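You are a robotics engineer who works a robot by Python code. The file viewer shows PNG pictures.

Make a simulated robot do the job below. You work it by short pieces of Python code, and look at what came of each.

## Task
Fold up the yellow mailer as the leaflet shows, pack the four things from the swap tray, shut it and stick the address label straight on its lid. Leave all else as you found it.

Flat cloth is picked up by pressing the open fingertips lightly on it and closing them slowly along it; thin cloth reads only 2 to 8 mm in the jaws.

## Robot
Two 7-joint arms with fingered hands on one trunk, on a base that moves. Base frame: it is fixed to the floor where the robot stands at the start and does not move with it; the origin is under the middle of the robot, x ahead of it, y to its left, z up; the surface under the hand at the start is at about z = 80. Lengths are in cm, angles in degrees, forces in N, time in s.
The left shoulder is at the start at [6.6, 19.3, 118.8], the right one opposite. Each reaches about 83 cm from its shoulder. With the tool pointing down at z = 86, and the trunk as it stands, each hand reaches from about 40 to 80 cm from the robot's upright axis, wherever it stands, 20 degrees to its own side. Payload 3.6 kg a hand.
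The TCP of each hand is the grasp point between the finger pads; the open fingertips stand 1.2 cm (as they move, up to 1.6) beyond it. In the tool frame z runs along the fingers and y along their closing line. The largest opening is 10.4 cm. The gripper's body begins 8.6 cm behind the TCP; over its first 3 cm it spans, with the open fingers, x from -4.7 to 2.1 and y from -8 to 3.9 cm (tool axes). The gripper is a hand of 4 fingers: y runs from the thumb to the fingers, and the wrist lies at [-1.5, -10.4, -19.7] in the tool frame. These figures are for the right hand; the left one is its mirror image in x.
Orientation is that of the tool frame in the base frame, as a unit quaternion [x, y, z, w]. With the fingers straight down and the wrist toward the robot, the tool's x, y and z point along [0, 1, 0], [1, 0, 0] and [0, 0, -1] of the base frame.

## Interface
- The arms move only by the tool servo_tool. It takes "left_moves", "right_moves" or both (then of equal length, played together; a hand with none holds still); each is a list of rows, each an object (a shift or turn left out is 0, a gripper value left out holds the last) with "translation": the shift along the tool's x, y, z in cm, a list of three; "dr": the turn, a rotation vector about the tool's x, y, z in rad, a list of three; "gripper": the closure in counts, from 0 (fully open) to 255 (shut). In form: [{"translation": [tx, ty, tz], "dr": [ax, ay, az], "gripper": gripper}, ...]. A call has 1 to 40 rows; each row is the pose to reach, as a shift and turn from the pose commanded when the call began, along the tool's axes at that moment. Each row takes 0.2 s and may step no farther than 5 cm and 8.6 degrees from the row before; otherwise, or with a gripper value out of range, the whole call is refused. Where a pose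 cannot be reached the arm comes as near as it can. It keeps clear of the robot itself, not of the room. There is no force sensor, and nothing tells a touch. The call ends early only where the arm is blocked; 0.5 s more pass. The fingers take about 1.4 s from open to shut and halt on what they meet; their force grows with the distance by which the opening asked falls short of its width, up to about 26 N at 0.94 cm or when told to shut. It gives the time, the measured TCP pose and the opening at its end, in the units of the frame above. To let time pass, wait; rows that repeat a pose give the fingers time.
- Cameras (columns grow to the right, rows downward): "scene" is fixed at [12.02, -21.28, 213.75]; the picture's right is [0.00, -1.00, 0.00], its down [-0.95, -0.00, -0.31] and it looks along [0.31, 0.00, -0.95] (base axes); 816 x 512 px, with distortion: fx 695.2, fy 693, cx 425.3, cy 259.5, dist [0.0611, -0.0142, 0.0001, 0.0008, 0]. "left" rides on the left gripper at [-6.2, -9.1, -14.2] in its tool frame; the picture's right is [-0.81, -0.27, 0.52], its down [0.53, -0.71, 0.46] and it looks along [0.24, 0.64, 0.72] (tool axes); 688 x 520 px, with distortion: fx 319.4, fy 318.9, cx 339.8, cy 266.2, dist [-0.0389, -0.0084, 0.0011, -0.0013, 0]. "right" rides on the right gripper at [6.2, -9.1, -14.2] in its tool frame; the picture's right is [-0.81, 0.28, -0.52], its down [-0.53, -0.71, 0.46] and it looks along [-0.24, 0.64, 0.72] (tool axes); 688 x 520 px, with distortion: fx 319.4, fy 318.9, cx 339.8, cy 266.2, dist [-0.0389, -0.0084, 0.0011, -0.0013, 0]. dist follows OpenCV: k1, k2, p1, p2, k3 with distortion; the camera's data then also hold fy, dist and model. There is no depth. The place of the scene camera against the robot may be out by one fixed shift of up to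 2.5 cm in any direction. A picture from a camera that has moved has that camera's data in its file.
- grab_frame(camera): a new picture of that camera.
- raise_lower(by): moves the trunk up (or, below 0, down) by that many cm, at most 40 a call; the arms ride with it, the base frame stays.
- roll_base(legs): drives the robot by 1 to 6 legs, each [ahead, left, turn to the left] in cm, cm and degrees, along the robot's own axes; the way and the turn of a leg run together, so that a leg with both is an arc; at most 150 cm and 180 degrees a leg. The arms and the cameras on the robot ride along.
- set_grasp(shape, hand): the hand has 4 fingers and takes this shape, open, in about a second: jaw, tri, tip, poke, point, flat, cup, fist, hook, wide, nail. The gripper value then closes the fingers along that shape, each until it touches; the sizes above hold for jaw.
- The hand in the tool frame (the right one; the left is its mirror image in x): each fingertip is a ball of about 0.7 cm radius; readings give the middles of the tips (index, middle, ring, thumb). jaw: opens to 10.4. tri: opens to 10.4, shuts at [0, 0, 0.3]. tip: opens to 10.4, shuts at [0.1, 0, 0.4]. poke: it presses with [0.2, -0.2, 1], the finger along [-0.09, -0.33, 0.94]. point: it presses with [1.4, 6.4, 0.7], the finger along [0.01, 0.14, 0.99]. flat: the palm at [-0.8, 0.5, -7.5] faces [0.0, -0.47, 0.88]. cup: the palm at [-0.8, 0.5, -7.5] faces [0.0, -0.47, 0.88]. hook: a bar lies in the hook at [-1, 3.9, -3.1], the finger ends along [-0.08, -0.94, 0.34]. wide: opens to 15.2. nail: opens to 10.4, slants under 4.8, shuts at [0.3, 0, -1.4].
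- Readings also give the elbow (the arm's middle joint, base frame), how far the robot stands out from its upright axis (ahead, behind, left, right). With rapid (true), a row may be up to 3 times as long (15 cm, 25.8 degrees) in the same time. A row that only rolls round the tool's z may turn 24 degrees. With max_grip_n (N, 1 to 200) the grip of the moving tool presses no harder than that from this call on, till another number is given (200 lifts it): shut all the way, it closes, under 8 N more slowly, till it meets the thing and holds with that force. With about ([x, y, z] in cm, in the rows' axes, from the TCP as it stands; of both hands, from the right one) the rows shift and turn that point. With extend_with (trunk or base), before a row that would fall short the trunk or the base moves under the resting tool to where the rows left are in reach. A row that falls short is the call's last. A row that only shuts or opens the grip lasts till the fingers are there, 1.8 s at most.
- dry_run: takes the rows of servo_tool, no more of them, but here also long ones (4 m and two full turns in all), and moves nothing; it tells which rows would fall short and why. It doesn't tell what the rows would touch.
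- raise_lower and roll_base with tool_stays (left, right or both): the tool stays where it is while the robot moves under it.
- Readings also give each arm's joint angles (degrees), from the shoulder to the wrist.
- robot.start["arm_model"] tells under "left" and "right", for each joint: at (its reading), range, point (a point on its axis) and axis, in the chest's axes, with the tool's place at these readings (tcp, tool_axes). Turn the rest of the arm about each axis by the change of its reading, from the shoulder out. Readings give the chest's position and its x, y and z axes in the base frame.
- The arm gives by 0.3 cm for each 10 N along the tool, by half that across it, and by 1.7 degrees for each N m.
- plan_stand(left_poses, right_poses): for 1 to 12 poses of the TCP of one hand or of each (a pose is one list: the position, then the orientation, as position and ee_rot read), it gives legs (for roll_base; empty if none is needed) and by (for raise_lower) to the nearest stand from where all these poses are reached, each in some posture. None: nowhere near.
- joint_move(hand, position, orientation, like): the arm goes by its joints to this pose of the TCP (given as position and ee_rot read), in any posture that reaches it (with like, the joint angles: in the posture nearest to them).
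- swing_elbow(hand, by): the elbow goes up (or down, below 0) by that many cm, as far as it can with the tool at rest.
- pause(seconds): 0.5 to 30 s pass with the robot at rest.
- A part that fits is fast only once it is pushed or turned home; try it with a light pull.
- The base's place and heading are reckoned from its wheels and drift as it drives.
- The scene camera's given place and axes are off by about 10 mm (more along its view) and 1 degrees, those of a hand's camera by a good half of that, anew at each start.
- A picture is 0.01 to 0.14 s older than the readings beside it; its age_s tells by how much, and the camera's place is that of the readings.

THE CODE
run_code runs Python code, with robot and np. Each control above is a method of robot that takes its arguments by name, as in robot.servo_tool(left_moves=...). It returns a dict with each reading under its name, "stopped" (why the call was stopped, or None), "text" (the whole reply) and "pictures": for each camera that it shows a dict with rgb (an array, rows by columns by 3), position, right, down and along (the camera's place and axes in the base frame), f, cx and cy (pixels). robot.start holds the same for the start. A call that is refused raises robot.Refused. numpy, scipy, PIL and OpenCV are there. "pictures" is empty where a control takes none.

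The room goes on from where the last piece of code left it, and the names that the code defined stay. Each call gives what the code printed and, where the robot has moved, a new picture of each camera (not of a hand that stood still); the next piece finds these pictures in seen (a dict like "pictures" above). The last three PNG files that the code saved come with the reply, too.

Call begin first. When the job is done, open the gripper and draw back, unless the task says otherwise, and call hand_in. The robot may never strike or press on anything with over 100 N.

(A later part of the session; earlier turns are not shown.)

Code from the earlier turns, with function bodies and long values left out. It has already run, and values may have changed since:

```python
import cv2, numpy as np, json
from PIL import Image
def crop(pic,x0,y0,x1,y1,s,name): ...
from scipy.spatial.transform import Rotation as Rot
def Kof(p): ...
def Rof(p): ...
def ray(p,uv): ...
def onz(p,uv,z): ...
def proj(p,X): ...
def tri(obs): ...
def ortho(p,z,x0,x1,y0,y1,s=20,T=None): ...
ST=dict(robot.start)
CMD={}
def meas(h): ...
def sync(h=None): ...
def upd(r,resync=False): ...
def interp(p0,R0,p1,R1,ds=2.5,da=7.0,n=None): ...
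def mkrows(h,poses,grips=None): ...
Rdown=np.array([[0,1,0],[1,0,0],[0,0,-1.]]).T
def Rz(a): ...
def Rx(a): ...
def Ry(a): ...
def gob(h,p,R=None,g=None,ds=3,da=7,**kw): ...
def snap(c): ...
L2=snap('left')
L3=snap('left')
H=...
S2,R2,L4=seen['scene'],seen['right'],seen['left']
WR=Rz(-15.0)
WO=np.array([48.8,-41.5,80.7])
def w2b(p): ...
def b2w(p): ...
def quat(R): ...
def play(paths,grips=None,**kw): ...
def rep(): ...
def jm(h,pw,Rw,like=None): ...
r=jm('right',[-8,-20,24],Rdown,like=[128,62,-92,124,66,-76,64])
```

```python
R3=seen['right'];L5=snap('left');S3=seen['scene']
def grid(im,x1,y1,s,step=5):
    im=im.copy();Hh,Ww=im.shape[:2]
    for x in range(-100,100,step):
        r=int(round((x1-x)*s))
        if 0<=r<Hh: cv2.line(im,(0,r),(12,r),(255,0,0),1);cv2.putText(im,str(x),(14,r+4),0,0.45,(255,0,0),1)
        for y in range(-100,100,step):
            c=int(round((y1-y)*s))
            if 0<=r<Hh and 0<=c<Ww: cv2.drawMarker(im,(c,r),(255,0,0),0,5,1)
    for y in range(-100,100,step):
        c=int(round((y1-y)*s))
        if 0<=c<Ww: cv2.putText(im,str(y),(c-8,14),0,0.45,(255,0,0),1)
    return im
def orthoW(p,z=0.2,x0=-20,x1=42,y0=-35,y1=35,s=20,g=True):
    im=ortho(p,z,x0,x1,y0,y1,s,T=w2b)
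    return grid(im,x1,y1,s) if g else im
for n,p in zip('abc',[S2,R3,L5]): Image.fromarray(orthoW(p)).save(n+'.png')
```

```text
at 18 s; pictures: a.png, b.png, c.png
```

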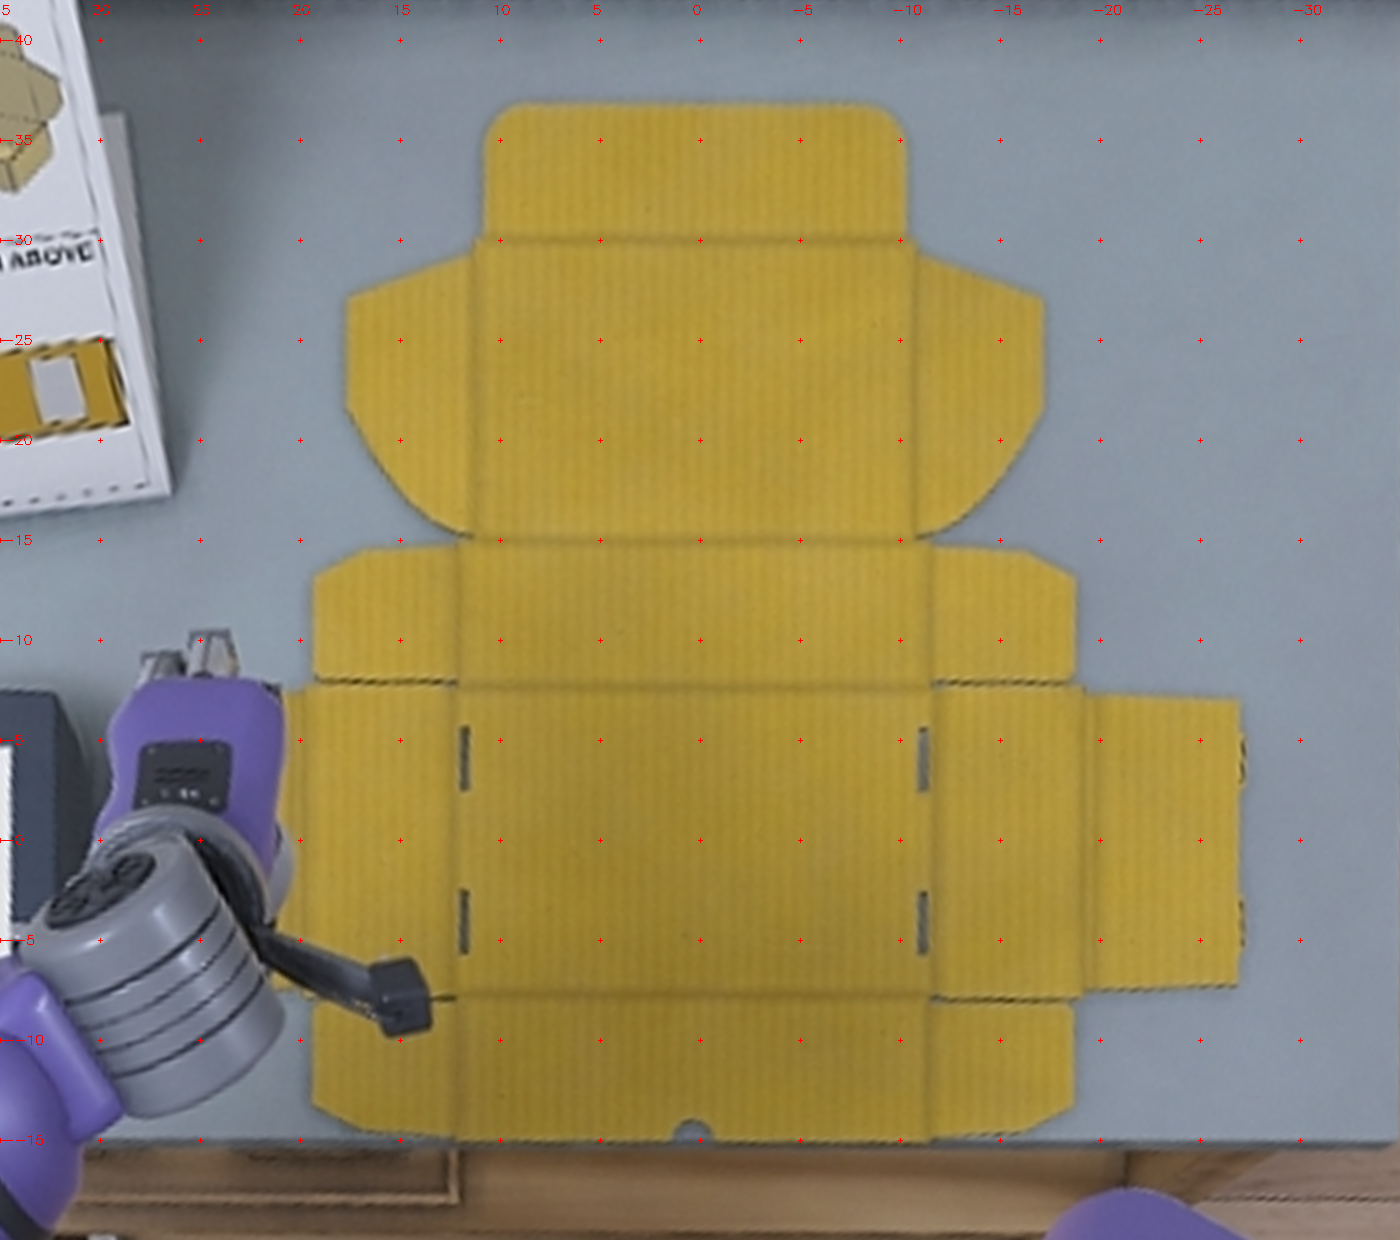

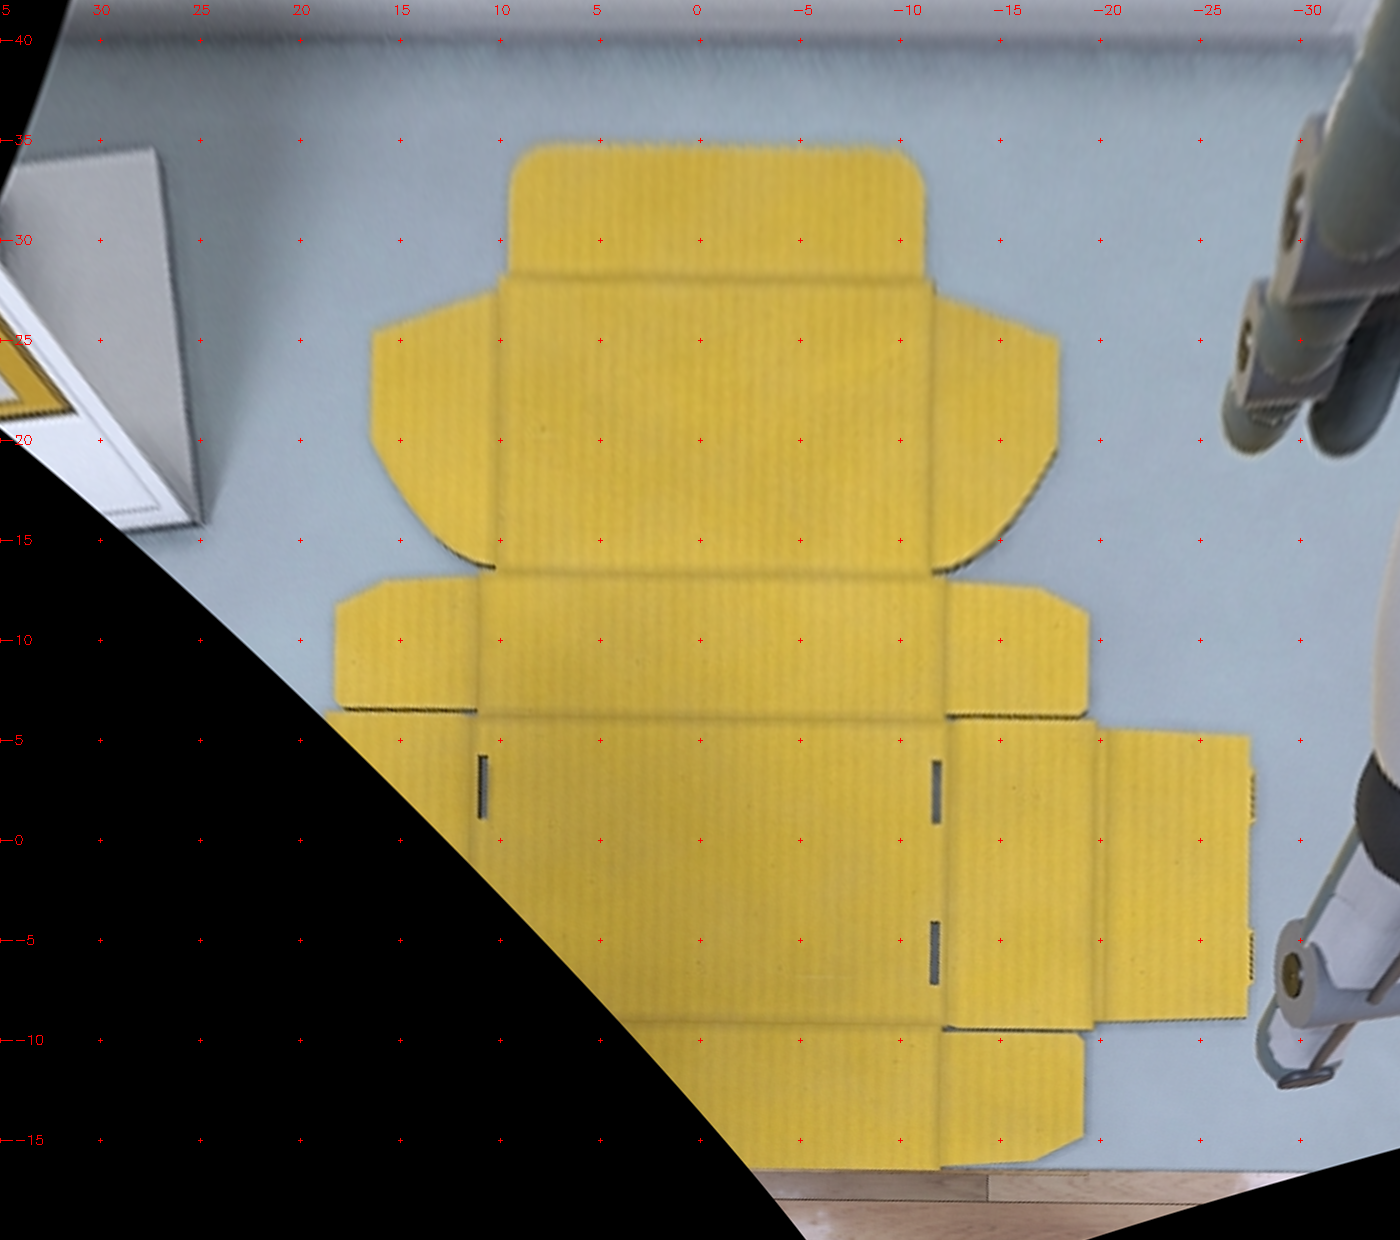

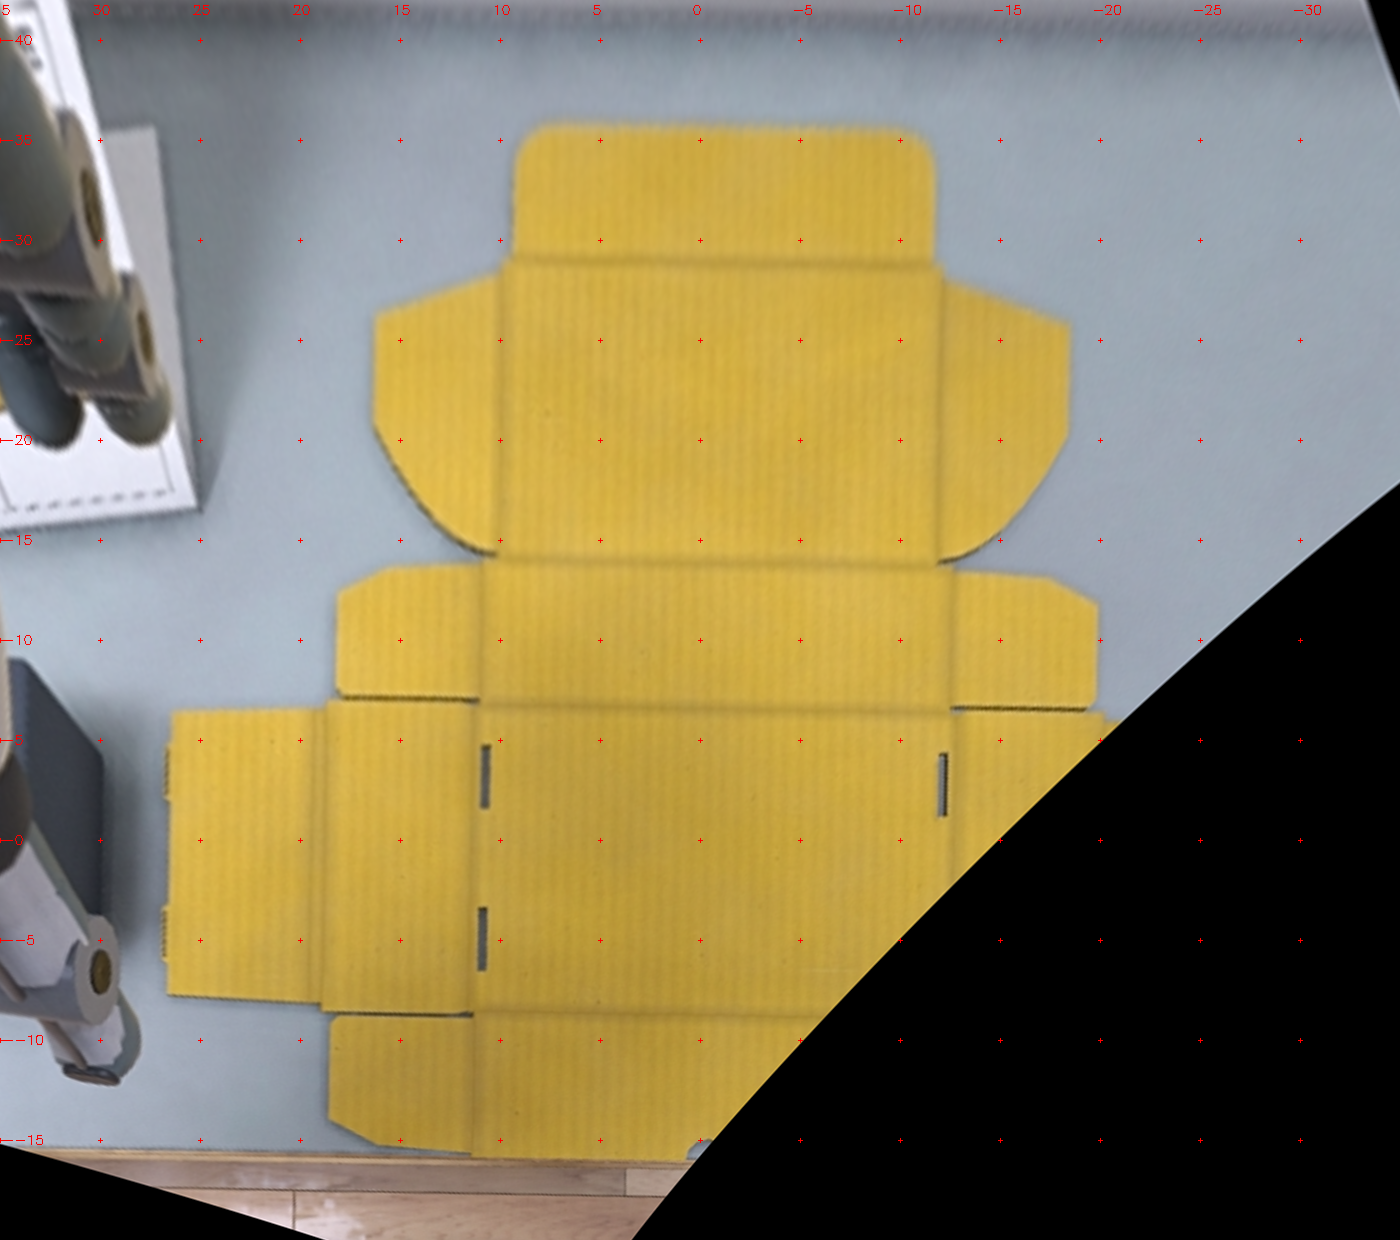

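```python
def cw(h): return b2w(CMD[h][0]),WR.T@CMD[h][1]
def mw(h):
    p,R=meas(h);return b2w(p),WR.T@R
def pathW(h,wps,ds=2.5,da=7):
    p0,R0=CMD[h];out=[]
    for wp in wps:
        p=p0 if wp[0] is None else w2b(wp[0]);R=R0 if (len(wp)<2 or wp[1] is None) else WR@wp[1]
        out+=interp(p0,R0,p,R,ds,da);p0,R0=p,R
    return out
def go(h,p=None,R=None,g=None,ds=3,da=7.5,**kw):
    return play({h:pathW(h,[(p,R)],ds,da)},{h:g} if g is not None else None,**kw)
def go2(l,r,gl=None,gr=None,ds=3,da=7.5,**kw):
    g={}
    if gl is not None:g['left']=gl
    if gr is not None:g['right']=gr
    a=pathW('left',[l],ds,da);b=pathW('right',[r],ds,da);n=max(len(a),len(b))
    a=interp(*CMD['left'],*a[-1],n=n);b=interp(*CMD['right'],*b[-1],n=n)
    return play({'left':a,'right':b},g,**kw)
MX=np.diag([1,-1,1.]);MT=np.diag([-1,1,1.])
def mir(p,R): return (None if p is None else MX@np.array(p,float)),(None if R is None else MX@R@MT)
def ori(yaw=0,pitch=0,roll=0):
    # yaw about vertical (+left); pitch: fingers swing forward(+); roll: about forward axis
    return Rz(yaw)@Rx(roll)@Ry(-pitch)@Rdown
def shot(h):
    p=snap(h);p['tool']=meas(h);p['cam']=h;return p
CAL=[]
poses=[([-8,-20,24],ori(0)),([2,-14,12],ori(25,-15)),([6,-10,16],ori(70,-20)),([6,-8,10],ori(-20,-25)),([10,-12,20],ori(30,-30,20))]
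for p,R in poses:
    go2(mir([-8,-26,24],ori(0)),(p,R));rep();robot.pause(seconds=0.5);CAL.append(shot('right'))
for p,R in poses:
    go2(mir(p,R),([-8,-26,24],ori(0)));rep();robot.pause(seconds=0.5);CAL.append(shot('left'))
Image.fromarray(np.vstack([np.hstack([cv2.resize(c['rgb'],None,fx=.5,fy=.5) for c in CAL[i:i+5]]) for i in (0,5)])).save('a.png')
```

```text
TEXT: ["left joints allow a turn about the tool's z of: [200.0, -140.0]", "right joints allow a turn about the tool's z of: [140.0, -210.0]"]
left pW [-8.27 25.93 24.02] err [-0.27 -0.07  0.02] ang 0.2 w 10.39 q [125.  73. -89. 122.  69. -73.  52.] elbW [-40.  47.  40.]
right pW [ -7.9  -20.38  24.03] err [ 0.1  -0.38  0.03] ang 0.2 w 10.37 q [124.  61. -88. 124.  65. -79.  65.] elbW [-34. -46.  40.]
TEXT: ["left joints allow a turn about the tool's z of: [200.0, -140.0]", "right joints allow a turn about the tool's z of: [110.0, -60.0]"]
left pW [-8.31 25.89 24.05] err [-0.31 -0.11  0.05] ang 0.1 w 10.39 q [125.  72. -89. 122.  69. -73.  52.] elbW [-39.  47.  40.]
right pW [  1.82 -14.04  11.8 ] err [-0.18 -0.04 -0.2 ] ang 0.4 w 10.37 q [111.  35. -91.  80.  79. -65.  22.] elbW [-24. -36.  36.]
TEXT: ["left joints allow a turn about the tool's z of: [200.0, -140.0]", "right joints allow a turn about the tool's z of: [130.0, -10.0]"]
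left pW [-8.28 25.92 24.03] err [-0.28 -0.08  0.03] ang 0.2 w 10.39 q [125.  72. -89. 122.  69. -73.  52.] elbW [-39.  47.  40.]
right pW [  5.98 -10.22  15.95] err [-0.02 -0.22 -0.05] ang 0.4 w 10.37 q [114.  14. -83.  42.  95. -80. -42.] elbW [-21. -24.  37.]
TEXT: ["left joints allow a turn about the tool's z of: [200.0, -140.0]", "right joints allow a turn about the tool's z of: [20.0, -70.0]"]
left pW [-8.28 25.95 24.02] err [-0.28 -0.05  0.02] ang 0.2 w 10.39 q [126.  73. -90. 122.  69. -72.  52.] elbW [-40.  47.  40.]
right pW [ 5.98 -8.24  9.97] err [-0.02 -0.24 -0.03] ang 0.5 w 10.37 q [113.  12. -96.  49.  82. -76.  59.] elbW [-20. -24.  36.]
TEXT: ['right hand out of reach, approached as far as the arm can: row 4 (row 4: the arm is stretched; short by 0.3 cm and 1.0 degrees)', "left joints allow a turn about the tool's z of: [200.0, -140.0]", "right joints allow a turn about the tool's z of: [10.0, 0.0]"]
left pW [-8.27 25.92 24.03] err [0. 0. 0.] ang 0.0 w 10.39 q [126.  72. -90. 122.  69. -73.  52.] elbW [-40.  47.  40.]
right pW [  7.75 -10.09  14.64] err [0. 0. 0.] ang 0.0 w 10.37 q [114.   0. -84.  10.  91. -80.   6.] elbW [-20. -17.  37.]
TEXT: ["left joints allow a turn about the tool's z of: [210.0, -140.0]", "right joints allow a turn about the tool's z of: [140.0, -200.0]"]
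left pW [-7.72 20.26 24.  ] err [0.28 0.26 0.  ] ang 0.2 w 10.39 q [122.  64. -88. 123.  64. -76.  62.] elbW [-35.  45.  41.]
right pW [ -8.17 -25.81  24.36] err [-0.17  0.19  0.36] ang 0.2 w 10.37 q [122.  70. -87. 122.  66. -74.  56.] elbW [-38. -48.  41.]
TEXT: ["left joints allow a turn about the tool's z of: [60.0, -110.0]", "right joints allow a turn about the tool's z of: [130.0, -200.0]"]
left pW [ 2.44 14.28 12.18] err [0.44 0.28 0.18] ang 0.4 w 10.39 q [112.  37. -92.  79.  81. -63.  19.] elbW [-25.  35.  37.]
right pW [ -8.15 -25.78  24.4 ] err [-0.15  0.22  0.4 ] ang 0.1 w 10.37 q [122.  70. -87. 122.  67. -75.  55.] elbW [-38. -48.  40.]
TEXT: ["left joints allow a turn about the tool's z of: [10.0, -130.0]", "right joints allow a turn about the tool's z of: [130.0, -200.0]"]
left pW [ 6.4  10.09 15.97] err [ 0.4   0.09 -0.03] ang 0.4 w 10.39 q [113.  14. -85.  40.  98. -79. -46.] elbW [-21.  23.  38.]
right pW [ -8.16 -25.78  24.34] err [-0.16  0.22  0.34] ang 0.3 w 10.37 q [122.  70. -87. 122.  67. -74.  55.] elbW [-38. -48.  40.]
TEXT: ["left joints allow a turn about the tool's z of: [60.0, -20.0]", "right joints allow a turn about the tool's z of: [130.0, -200.0]"]
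left pW [ 6.55  8.17 10.05] err [0.55 0.17 0.05] ang 0.5 w 10.39 q [111.  13. -97.  46.  82. -74.  56.] elbW [-21.  23.  37.]
right pW [ -8.17 -25.76  24.35] err [-0.17  0.24  0.35] ang 0.3 w 10.37 q [122.  70. -87. 122.  67. -74.  55.] elbW [-38. -48.  41.]
TEXT: ['left hand out of reach, approached as far as the arm can: row 4 (row 4: the arm is stretched; short by 1.0 cm and 5.0 degrees)', "left joints allow a turn about the tool's z of: [0.0, -10.0]", "right joints allow a turn about the tool's z of: [130.0, -200.0]"]
left pW [ 8.19  9.91 14.07] err [0. 0. 0.] ang 0.0 w 10.39 q [113.   1. -87.  10.  93. -79.   8.] elbW [-20.  16.  37.]
right pW [ -8.   -25.79  24.16] err [0. 0. 0.] ang 0.0 w 10.37 q [122.  70. -87. 122.  67. -74.  55.] elbW [-38. -48.  40.]
at 42 s; pictures: scene, right, left, a.png
```

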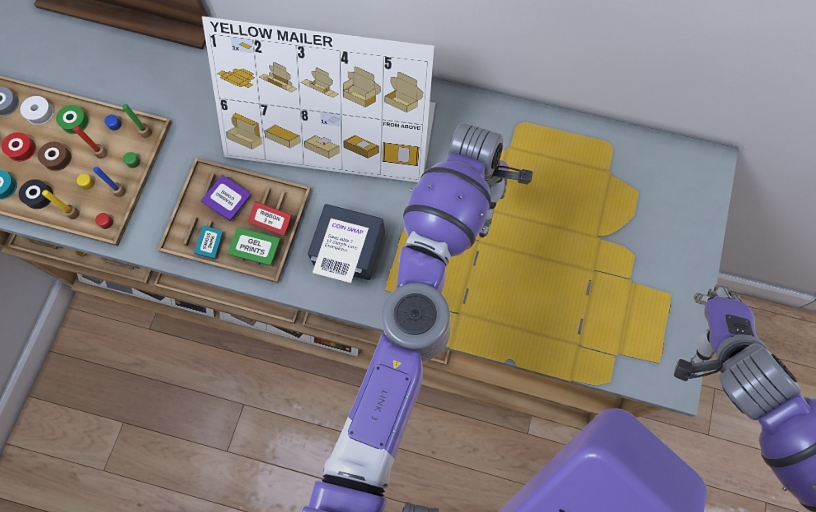

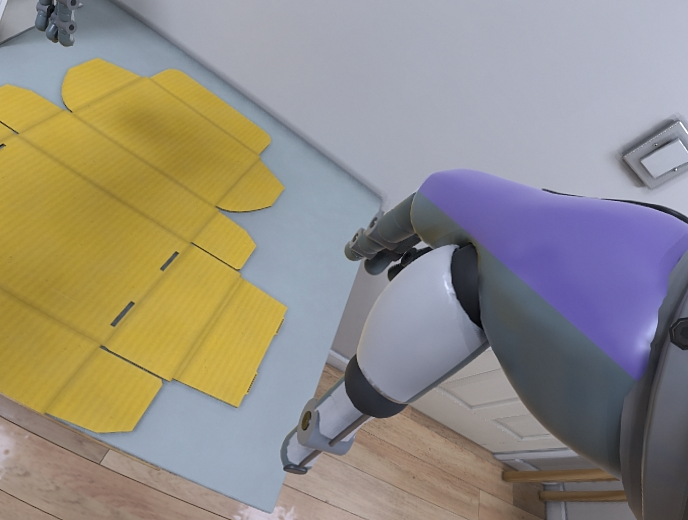

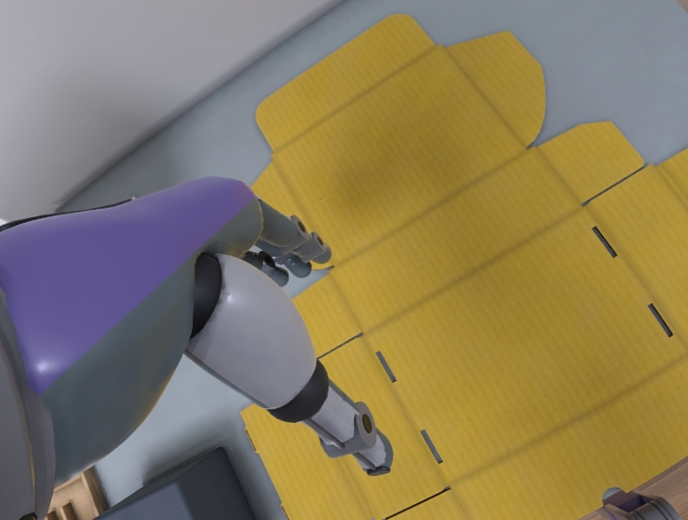

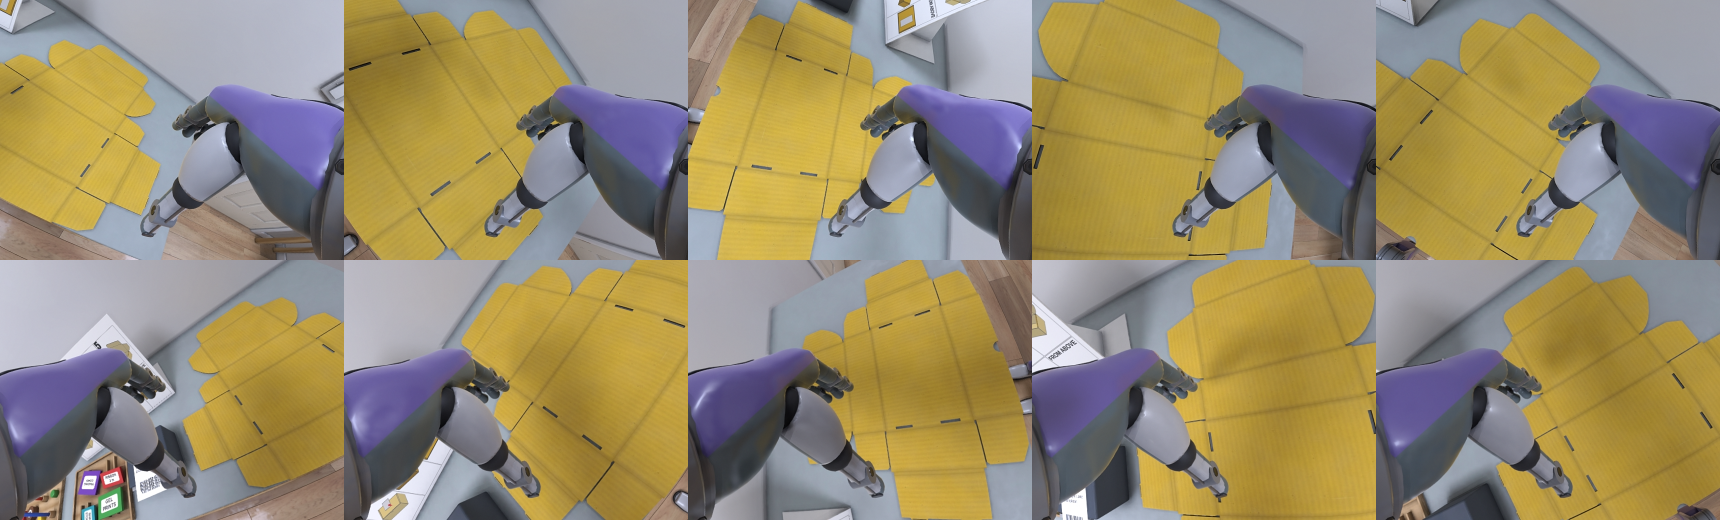

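```python
from scipy.optimize import least_squares
def play(paths,grips=None,**kw):
    grips=grips or {}
    n=max(len(v) for v in paths.values())
    paths={h:v+[v[-1]]*(n-len(v)) for h,v in paths.items()}
    grips={h:(list(g)+[g[-1]]*(n-len(g)) if isinstance(g,(list,tuple,np.ndarray)) else [g]*n) for h,g in grips.items()}
    for i in range(0,n,40):
        a={h+'_moves':mkrows(h,v[i:i+40],grips[h][i:i+40] if h in grips else None) for h,v in paths.items()}
        r=upd(robot.servo_tool(**a,**kw))
        extra=[l for l in r['text'].split('\n') if not l.startswith(('time','left_','right_','trunk t','robot x','stands','chest')) and 'joints allow' not in l]
        if extra: print('TEXT:',extra)
        if r.get('stopped') or any('short' in l for l in extra):
            for h in paths: sync(h)
            return False
        for h,v in paths.items(): CMD[h]=v[min(i+40,n)-1]
    return True
go('left',[-8,26,24],ori(0))
def yel(im):
    im=im.astype('f4');return np.clip(((im[...,0]+im[...,1])/2-im[...,2])/(im.sum(2)/3+10)/0.6,0,1).astype('f4')
lm_px=[(464,758),(464,921),(923,759),(923,921),(347,297),(1043,297),(490,112),(900,112),(472,243),(917,243),(313,577),(1075,577),(313,1105),(1075,1105),(692,1128),(1240,700),(1238,986),(465,540),(925,540),(1080,686),(1080,998),(347,410),(1043,410)]
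LM=np.array([[42-v/20,35-u/20] for u,v in lm_px])
ref=yel(orthoW(S2,g=False))
OBS=[]
for ci,c in enumerate(CAL):
    o=orthoW(c,g=False);y=yel(o)
    for li,(u,v) in enumerate(lm_px):
        hw=44;t=ref[v-hw:v+hw+1,u-hw:u+hw+1]
        u0,v0=u+18,v+26;sr=30
        w=y[max(0,v0-hw-sr):v0+hw+sr+1,u0-hw-sr:u0+hw+sr+1]
        if w.shape!=(2*(hw+sr)+1,)*2: continue
        m=cv2.matchTemplate(w,t,cv2.TM_CCOEFF_NORMED);_,mx,_,loc=cv2.minMaxLoc(m)
        if mx>(0.8 if li<4 else 0.95) and 0<loc[0]<2*sr and 0<loc[1]<2*sr:
            uu,vv=u0-sr+loc[0],v0-sr+loc[1]
            if (o[vv-hw:vv+hw,uu-hw:uu+hw].sum(2)==0).any(): continue
            OBS.append((ci,li,proj(c,w2b([42-vv/20,35-uu/20,0.2]))[0]))
print(len(OBS),np.bincount([o[0] for o in OBS]))
def corr(p,x):
    q=dict(p);R=Rof(p);q['position']=p['position']+R@x[:3];R2=R@Rot.from_rotvec(np.radians(x[3:6])).as_matrix()
    q['right'],q['down'],q['along']=R2.T;return q
SUV=proj(S2,w2b(np.c_[LM,np.full(len(LM),0.2)]))
def res(x):
    cl,cr,cs=x[:6],x[6:12],x[12:18];z=x[18];P=w2b(np.c_[x[19:].reshape(-1,2),np.full(len(LM),z)])
    C=[corr(c,cl if c['cam']=='left' else cr) for c in CAL]
    r=[proj(C[ci],P[li])[0]-uv for ci,li,uv in OBS]
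    return np.r_[np.ravel(r),(proj(corr(S2,cs),P)-SUV).ravel()*2,x[:12]/0.6,x[12:18]/1.5]
x0=np.r_[np.zeros(18),0.2,LM.ravel()]
sol=least_squares(res,x0,loss='soft_l1');x=sol.x
print('L',x[:6],'R',x[6:12],'S',x[12:18],'z',x[18],'rms',np.sqrt(np.mean(res(x)[:2*len(OBS)]**2)),np.median(np.abs(res(x)[:2*len(OBS)])))
print(x[19:].reshape(-1,2))
```

```text
111 [20  9 12  5 12 15 10 11  6 11]
L [ 0.03 -0.1   0.98  0.01  0.18  0.35] R [ 0.16 -0.06  0.97 -0.18  0.05  0.57] S [ 0.18 -1.04  1.06 -0.71  0.28  1.13] z -0.778555415832436 rms 0.5546080739015136 0.24471599523332088
[[  3.77  10.81]
 [ -4.38  10.98]
 [  3.18 -12.05]
 [ -4.82 -11.91]
 [ 26.65  16.2 ]
 [ 26.01 -18.51]
 [ 35.66   8.91]
 [ 35.29 -11.53]
 [ 29.24   9.9 ]
 [ 28.77 -12.27]
 [ 12.82  18.23]
 [ 12.1  -19.83]
 [-13.41  18.74]
 [-14.13 -19.42]
 [-14.94  -0.2 ]
 [  5.8  -27.93]
 [ -8.39 -27.61]
 [ 14.52  10.49]
 [ 14.04 -12.38]
 [  6.67 -20.01]
 [ -8.86 -19.73]
 [ 21.06  16.3 ]
 [ 20.49 -18.42]]
at 45 s; pictures: scene, left
```

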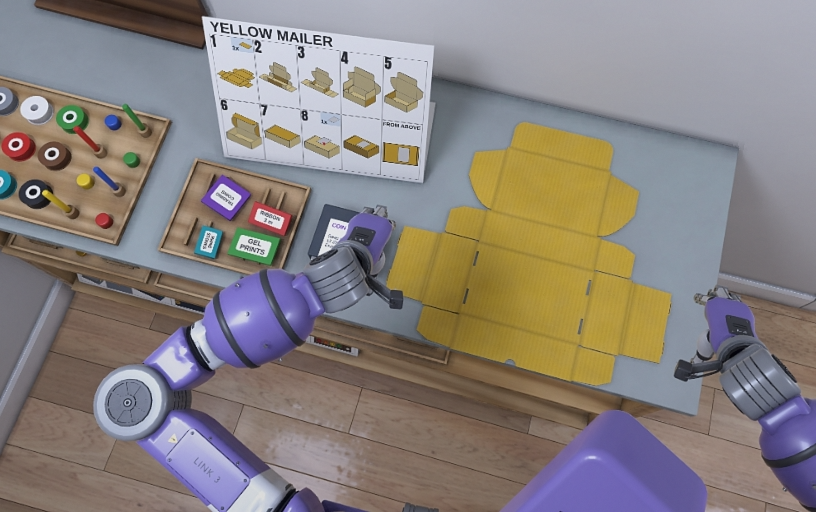

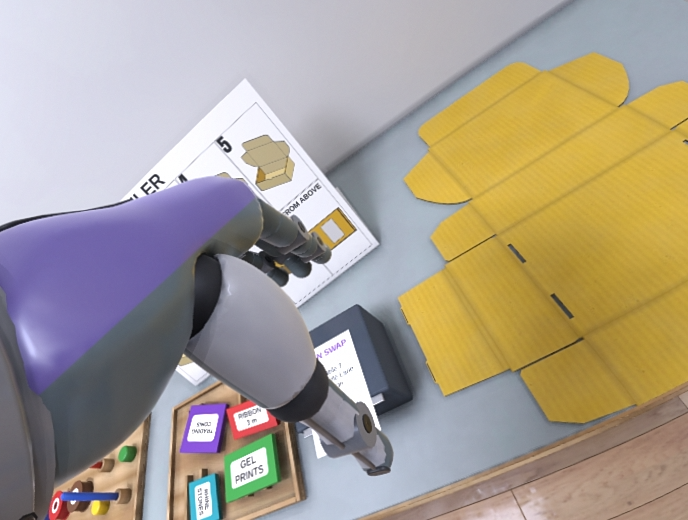

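```python
CC={'left':x[:6].copy(),'right':x[6:12].copy(),'scene':x[12:18].copy()}
LMfit=x[19:].reshape(-1,2).copy()
WOold=WO.copy();WRold=WR.copy()
WO=w2b([-0.56,-0.54,0]);WO[2]=79.75;WR=Rz(-16.1)
def shot(h):
    p=corr(snap(h),CC[h]);p['cam']=h
    if h!='scene':p['tool']=meas(h)
    return p
def shape(h,s):
    r=upd(robot.set_grasp(shape=s,hand=h));return r
def grip(h,g,n=1,**kw): return play({h:[CMD[h]]*n},{h:g},**kw)
sync()
go2(([-4,14,20],ori(-45,35)),([-4,-6,20],ori(0)));rep()
FT={};ims=[]
for s,gs in [('jaw',[0,128,255]),('nail',[0,150,200,255]),('poke',[0]),('point',[0,255]),('flat',[0]),('hook',[0])]:
    shape('right',s)
    for g in gs:
        grip('right',g)
        FT[s,g]=np.array(ST['right_fingertips']);print(s,g,ST['right_gripper_width'],ST['right_fingertips'])
        im=snap('left')['rgb'].copy();cv2.putText(im,f'{s} {g}',(350,40),0,1,(255,0,0),2);ims.append(im[:,300:])
Image.fromarray(np.vstack([np.hstack(ims[i:i+4]) for i in (0,4,8)])).save('a.png')
```

```text
left pW [-3.89 13.69 19.77] err [ 0.11 -0.31 -0.23] ang 0.2 w 10.39 q [ 114.   69. -107.  115.   57.   -1.   24.] elbW [-38.  46.  38.]
right pW [-4.1  -6.37 19.92] err [-0.1  -0.37 -0.08] ang 0.3 w 10.37 q [116.  35. -91. 113.  54. -83.  82.] elbW [-23. -36.  40.]
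jaw 0 10.37 [[0.59, 5.8, 0.33], [-1.18, 5.87, 0.37], [-2.78, 5.92, 0.04], [-0.04, -5.86, 0.24]]
jaw 128 5.13 [[0.53, 3.24, 0.37], [-1.07, 3.24, 0.45], [-2.72, 3.37, -0.07], [0.01, -3.26, 0.33]]
jaw 255 0.0 [[0.58, 0.41, 0.34], [-1.13, 0.27, 0.28], [-2.74, 0.29, -0.05], [0.03, -0.6, 0.22]]
nail 0 9.7 [[0.07, 5.82, 0.17], [-0.87, -0.4, -4.67], [-2.45, -0.76, -5.54], [0.03, -5.88, 0.14]]
nail 150 4.27 [[0.2, 2.96, -1.38], [-0.87, -0.4, -4.67], [-2.51, -0.74, -5.58], [0.12, -2.9, -1.52]]
nail 200 2.24 [[0.34, 1.69, -1.33], [-0.87, -0.4, -4.67], [-2.47, -0.63, -5.52], [0.18, -1.91, -1.55]]
nail 255 0.02 [[0.38, 0.53, -1.23], [-0.87, -0.4, -4.67], [-2.47, -0.63, -5.52], [0.33, -0.73, -1.4]]
poke 0 0.02 [[0.19, 0.11, 0.3], [-0.88, -0.33, -4.68], [-2.55, -0.7, -5.51], [0.69, -0.34, -4.12]]
point 0 0.02 [[1.28, 5.87, 0.37], [-1.0, -0.7, -5.71], [-2.52, -0.91, -6.18], [1.82, 3.0, -2.71]]
point 255 0.02 [[1.42, 5.87, 0.34], [-1.0, -0.7, -5.71], [-2.52, -0.91, -6.18], [1.82, 3.0, -2.71]]
flat 0 0.02 [[1.1, 9.4, -2.13], [-1.01, 10.54, -1.91], [-3.31, 9.8, -2.41], [4.01, 5.6, -4.68]]
hook 0 4.01 [[0.79, 3.24, -1.58], [-0.98, 3.67, -1.01], [-2.78, 3.26, -1.63], [4.97, 4.75, -4.14]]
at 67 s; pictures: scene, right, left, a.png
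```

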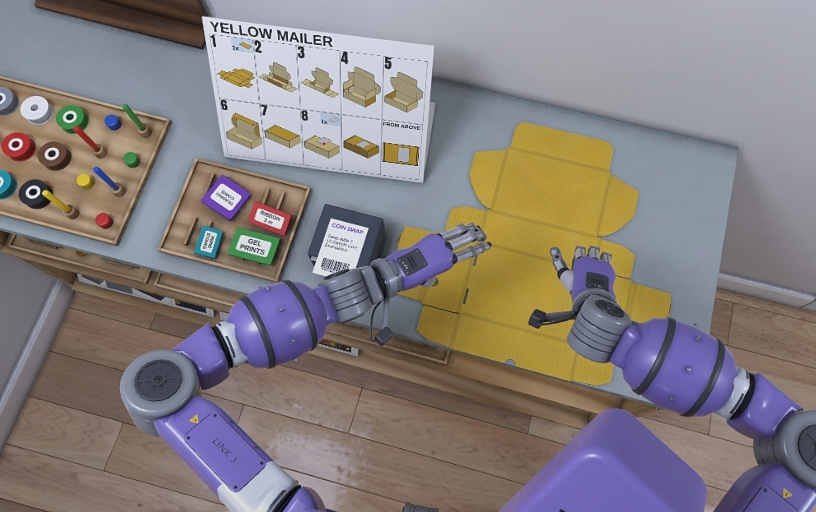

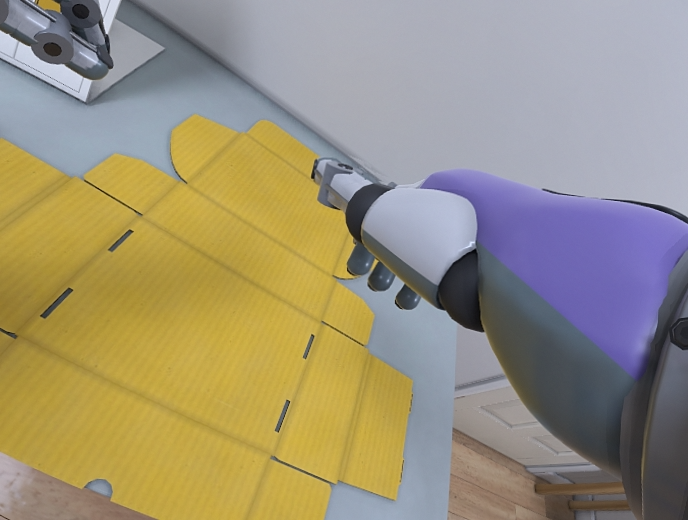

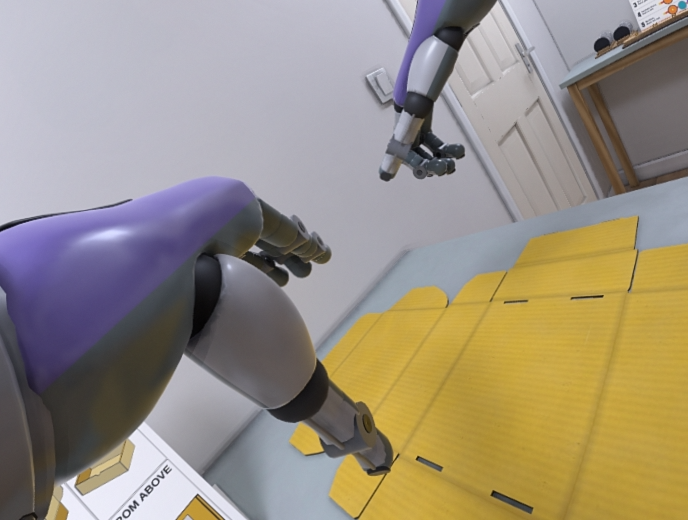

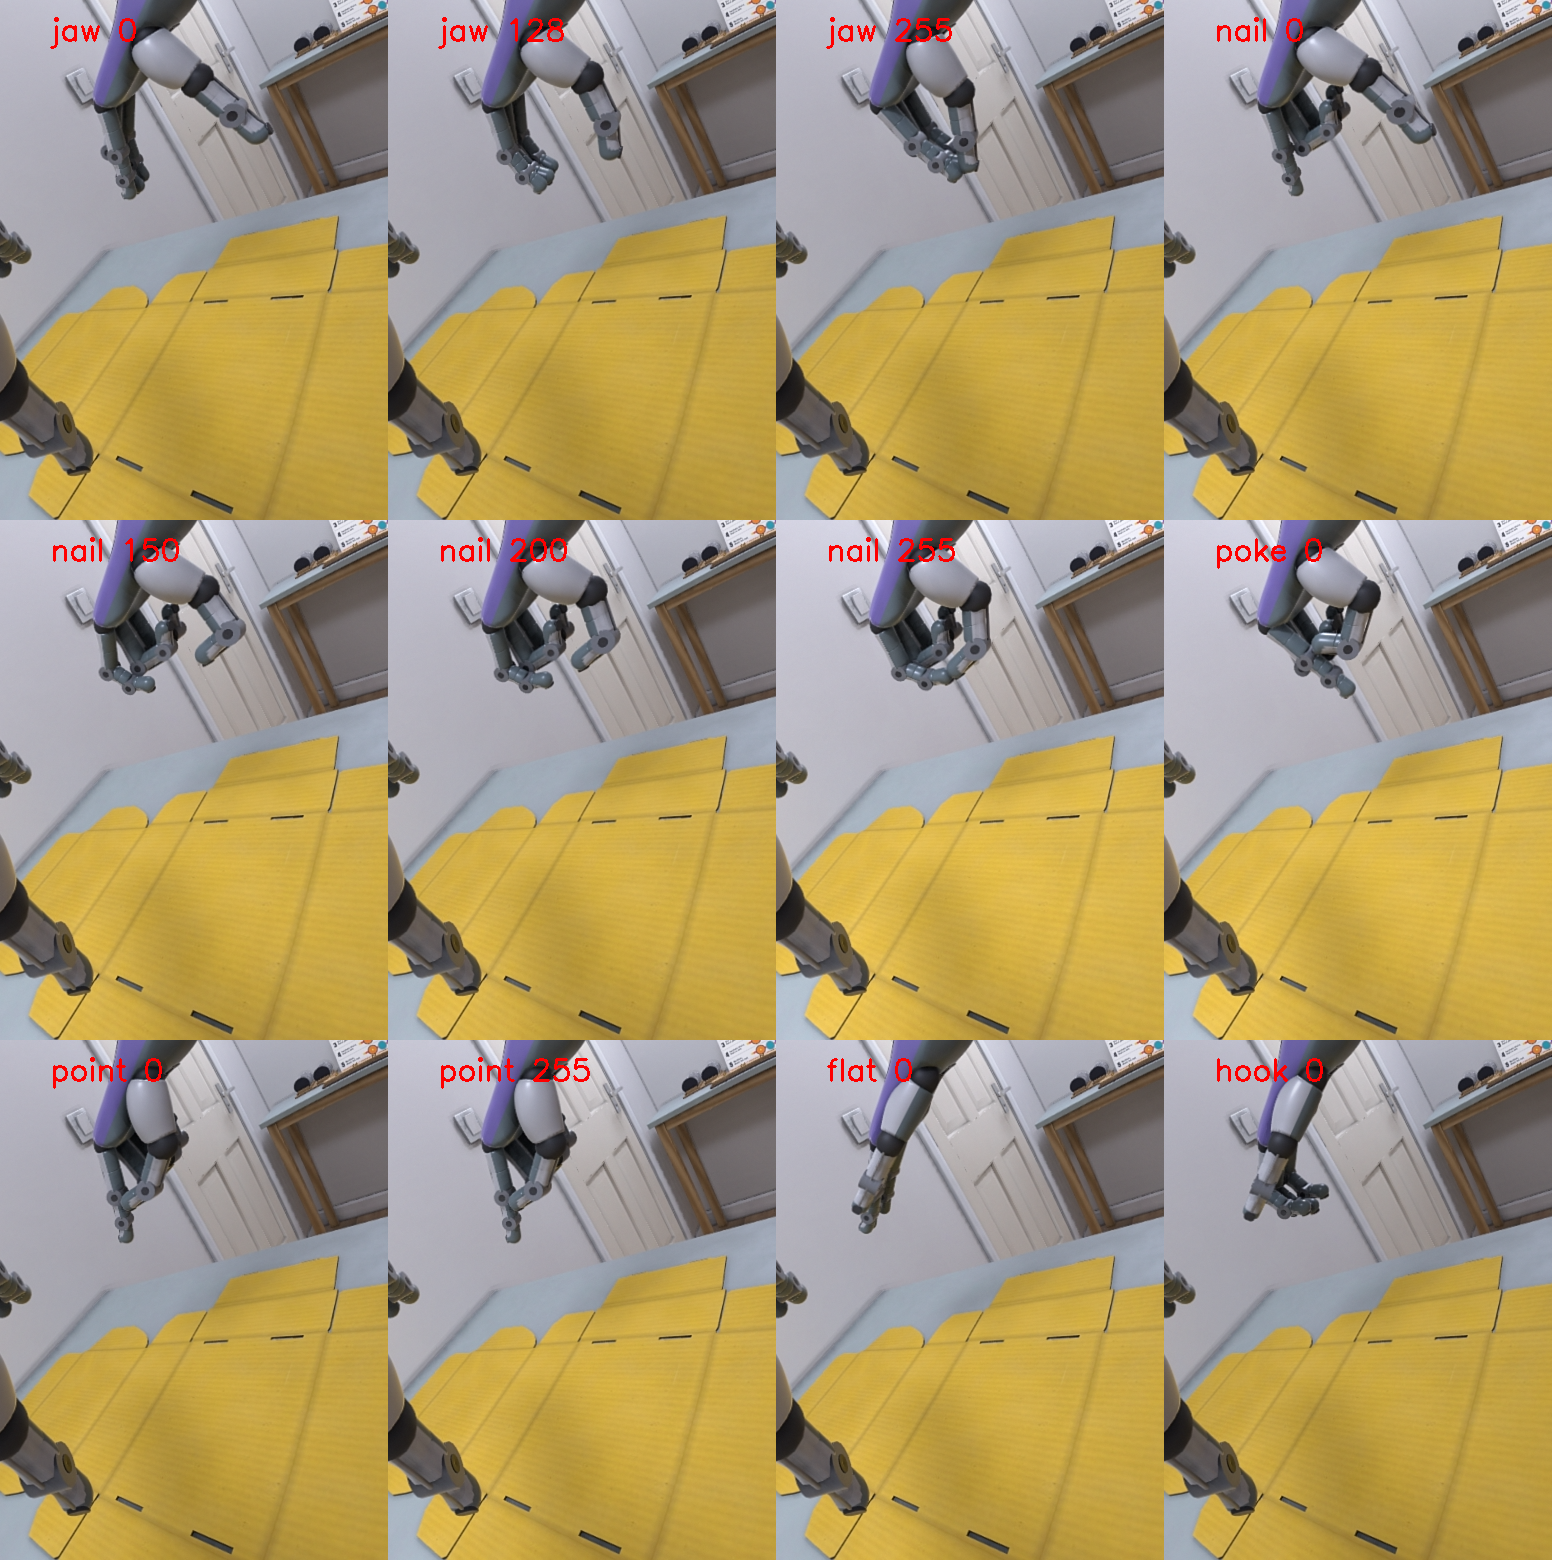

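```python
def sample(p,pts,shape_):
    c=(pts-p['position'])@Rof(p)
    x=c[:,0]/c[:,2];y=c[:,1]/c[:,2];r2=x*x+y*y
    k1,k2,p1,p2,k3=p['dist'];f=1+k1*r2+k2*r2*r2
    u=(x*f+2*p1*x*y+p2*(r2+2*x*x))*p['f']+p['cx'];v=(y*f+p1*(r2+2*y*y)+2*p2*x*y)*p['fy']+p['cy']
    u[(c[:,2]<=0)|(r2>2.5)]=-10
    return cv2.remap(p['rgb'],u.reshape(shape_).astype('f4'),v.reshape(shape_).astype('f4'),cv2.INTER_CUBIC)
def toolplane(p,h,x=0.6,s=25):
    P,R=meas(h);ys=np.arange(13,-10,-1/s);zs=np.arange(-14,3,1/s)
    Z,Y=np.meshgrid(zs,ys,indexing='ij')
    im=sample(p,np.c_[np.full(Z.size,x),Y.ravel(),Z.ravel()]@R.T+P,Z.shape).copy()
    for y in range(-10,13,2):
        cv2.putText(im,str(y),(int((13-y)*s)-6,im.shape[0]-4),0,0.4,(255,0,0),1)
        for z in range(-14,3,2): cv2.drawMarker(im,(int((13-y)*s),int((z+14)*s)),(255,0,0),0,5,1)
    for z in range(-14,3,2): cv2.putText(im,str(z),(2,int((z+14)*s)+4),0,0.4,(255,0,0),1)
    for t in ST[h+'_fingertips']: cv2.circle(im,(int((13-t[1])*s),int((t[2]+14)*s)),int(.7*s),(0,255,0),1)
    return im
sync()
go2(([2,6,15],ori(-45,40)),([-4,-6,17],ori(0)));rep()
ims=[]
for s,gs in [('jaw',[0,128,255]),('nail',[0,150,255]),('poke',[0]),('point',[0]),('flat',[0]),('hook',[0]),('wide',[0]),('tip',[255])]:
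    shape('right',s)
    for g in gs:
        grip('right',g)
        FT[s,g]=np.array(ST['right_fingertips'])
        im=toolplane(shot('left'),'right');cv2.putText(im,f'{s} {g}',(40,30),0,1,(255,0,0),2);ims.append(im)
print(FT['wide',0],FT['tip',255])
Image.fromarray(np.vstack([np.hstack(ims[i:i+3]) for i in (0,3)])).save('a.png')
Image.fromarray(np.vstack([np.hstack(ims[i:i+3]) for i in (6,9)])).save('b.png')
```

```text
left pW [ 1.96  6.14 15.21] err [-0.04  0.14  0.21] ang 0.4 w 10.39 q [ 85.  51. -78. 100.  44.  -4.  26.] elbW [-33.  41.  29.]
right pW [-3.81 -5.73 17.19] err [0.19 0.27 0.19] ang 0.3 w 4.01 q [114.  34. -93. 111.  51. -81.  83.] elbW [-23. -35.  39.]
[[ 0.63  8.38 -1.37]
 [-1.15  8.31 -1.24]
 [-2.8   8.41 -1.7 ]
 [-0.06 -8.54 -1.58]] [[ 0.16  0.48  0.43]
 [-0.77 -0.3  -4.75]
 [-2.47 -0.71 -5.52]
 [-0.02 -0.78  0.4 ]]
at 93 s; pictures: scene, right, left, a.png, b.png
```

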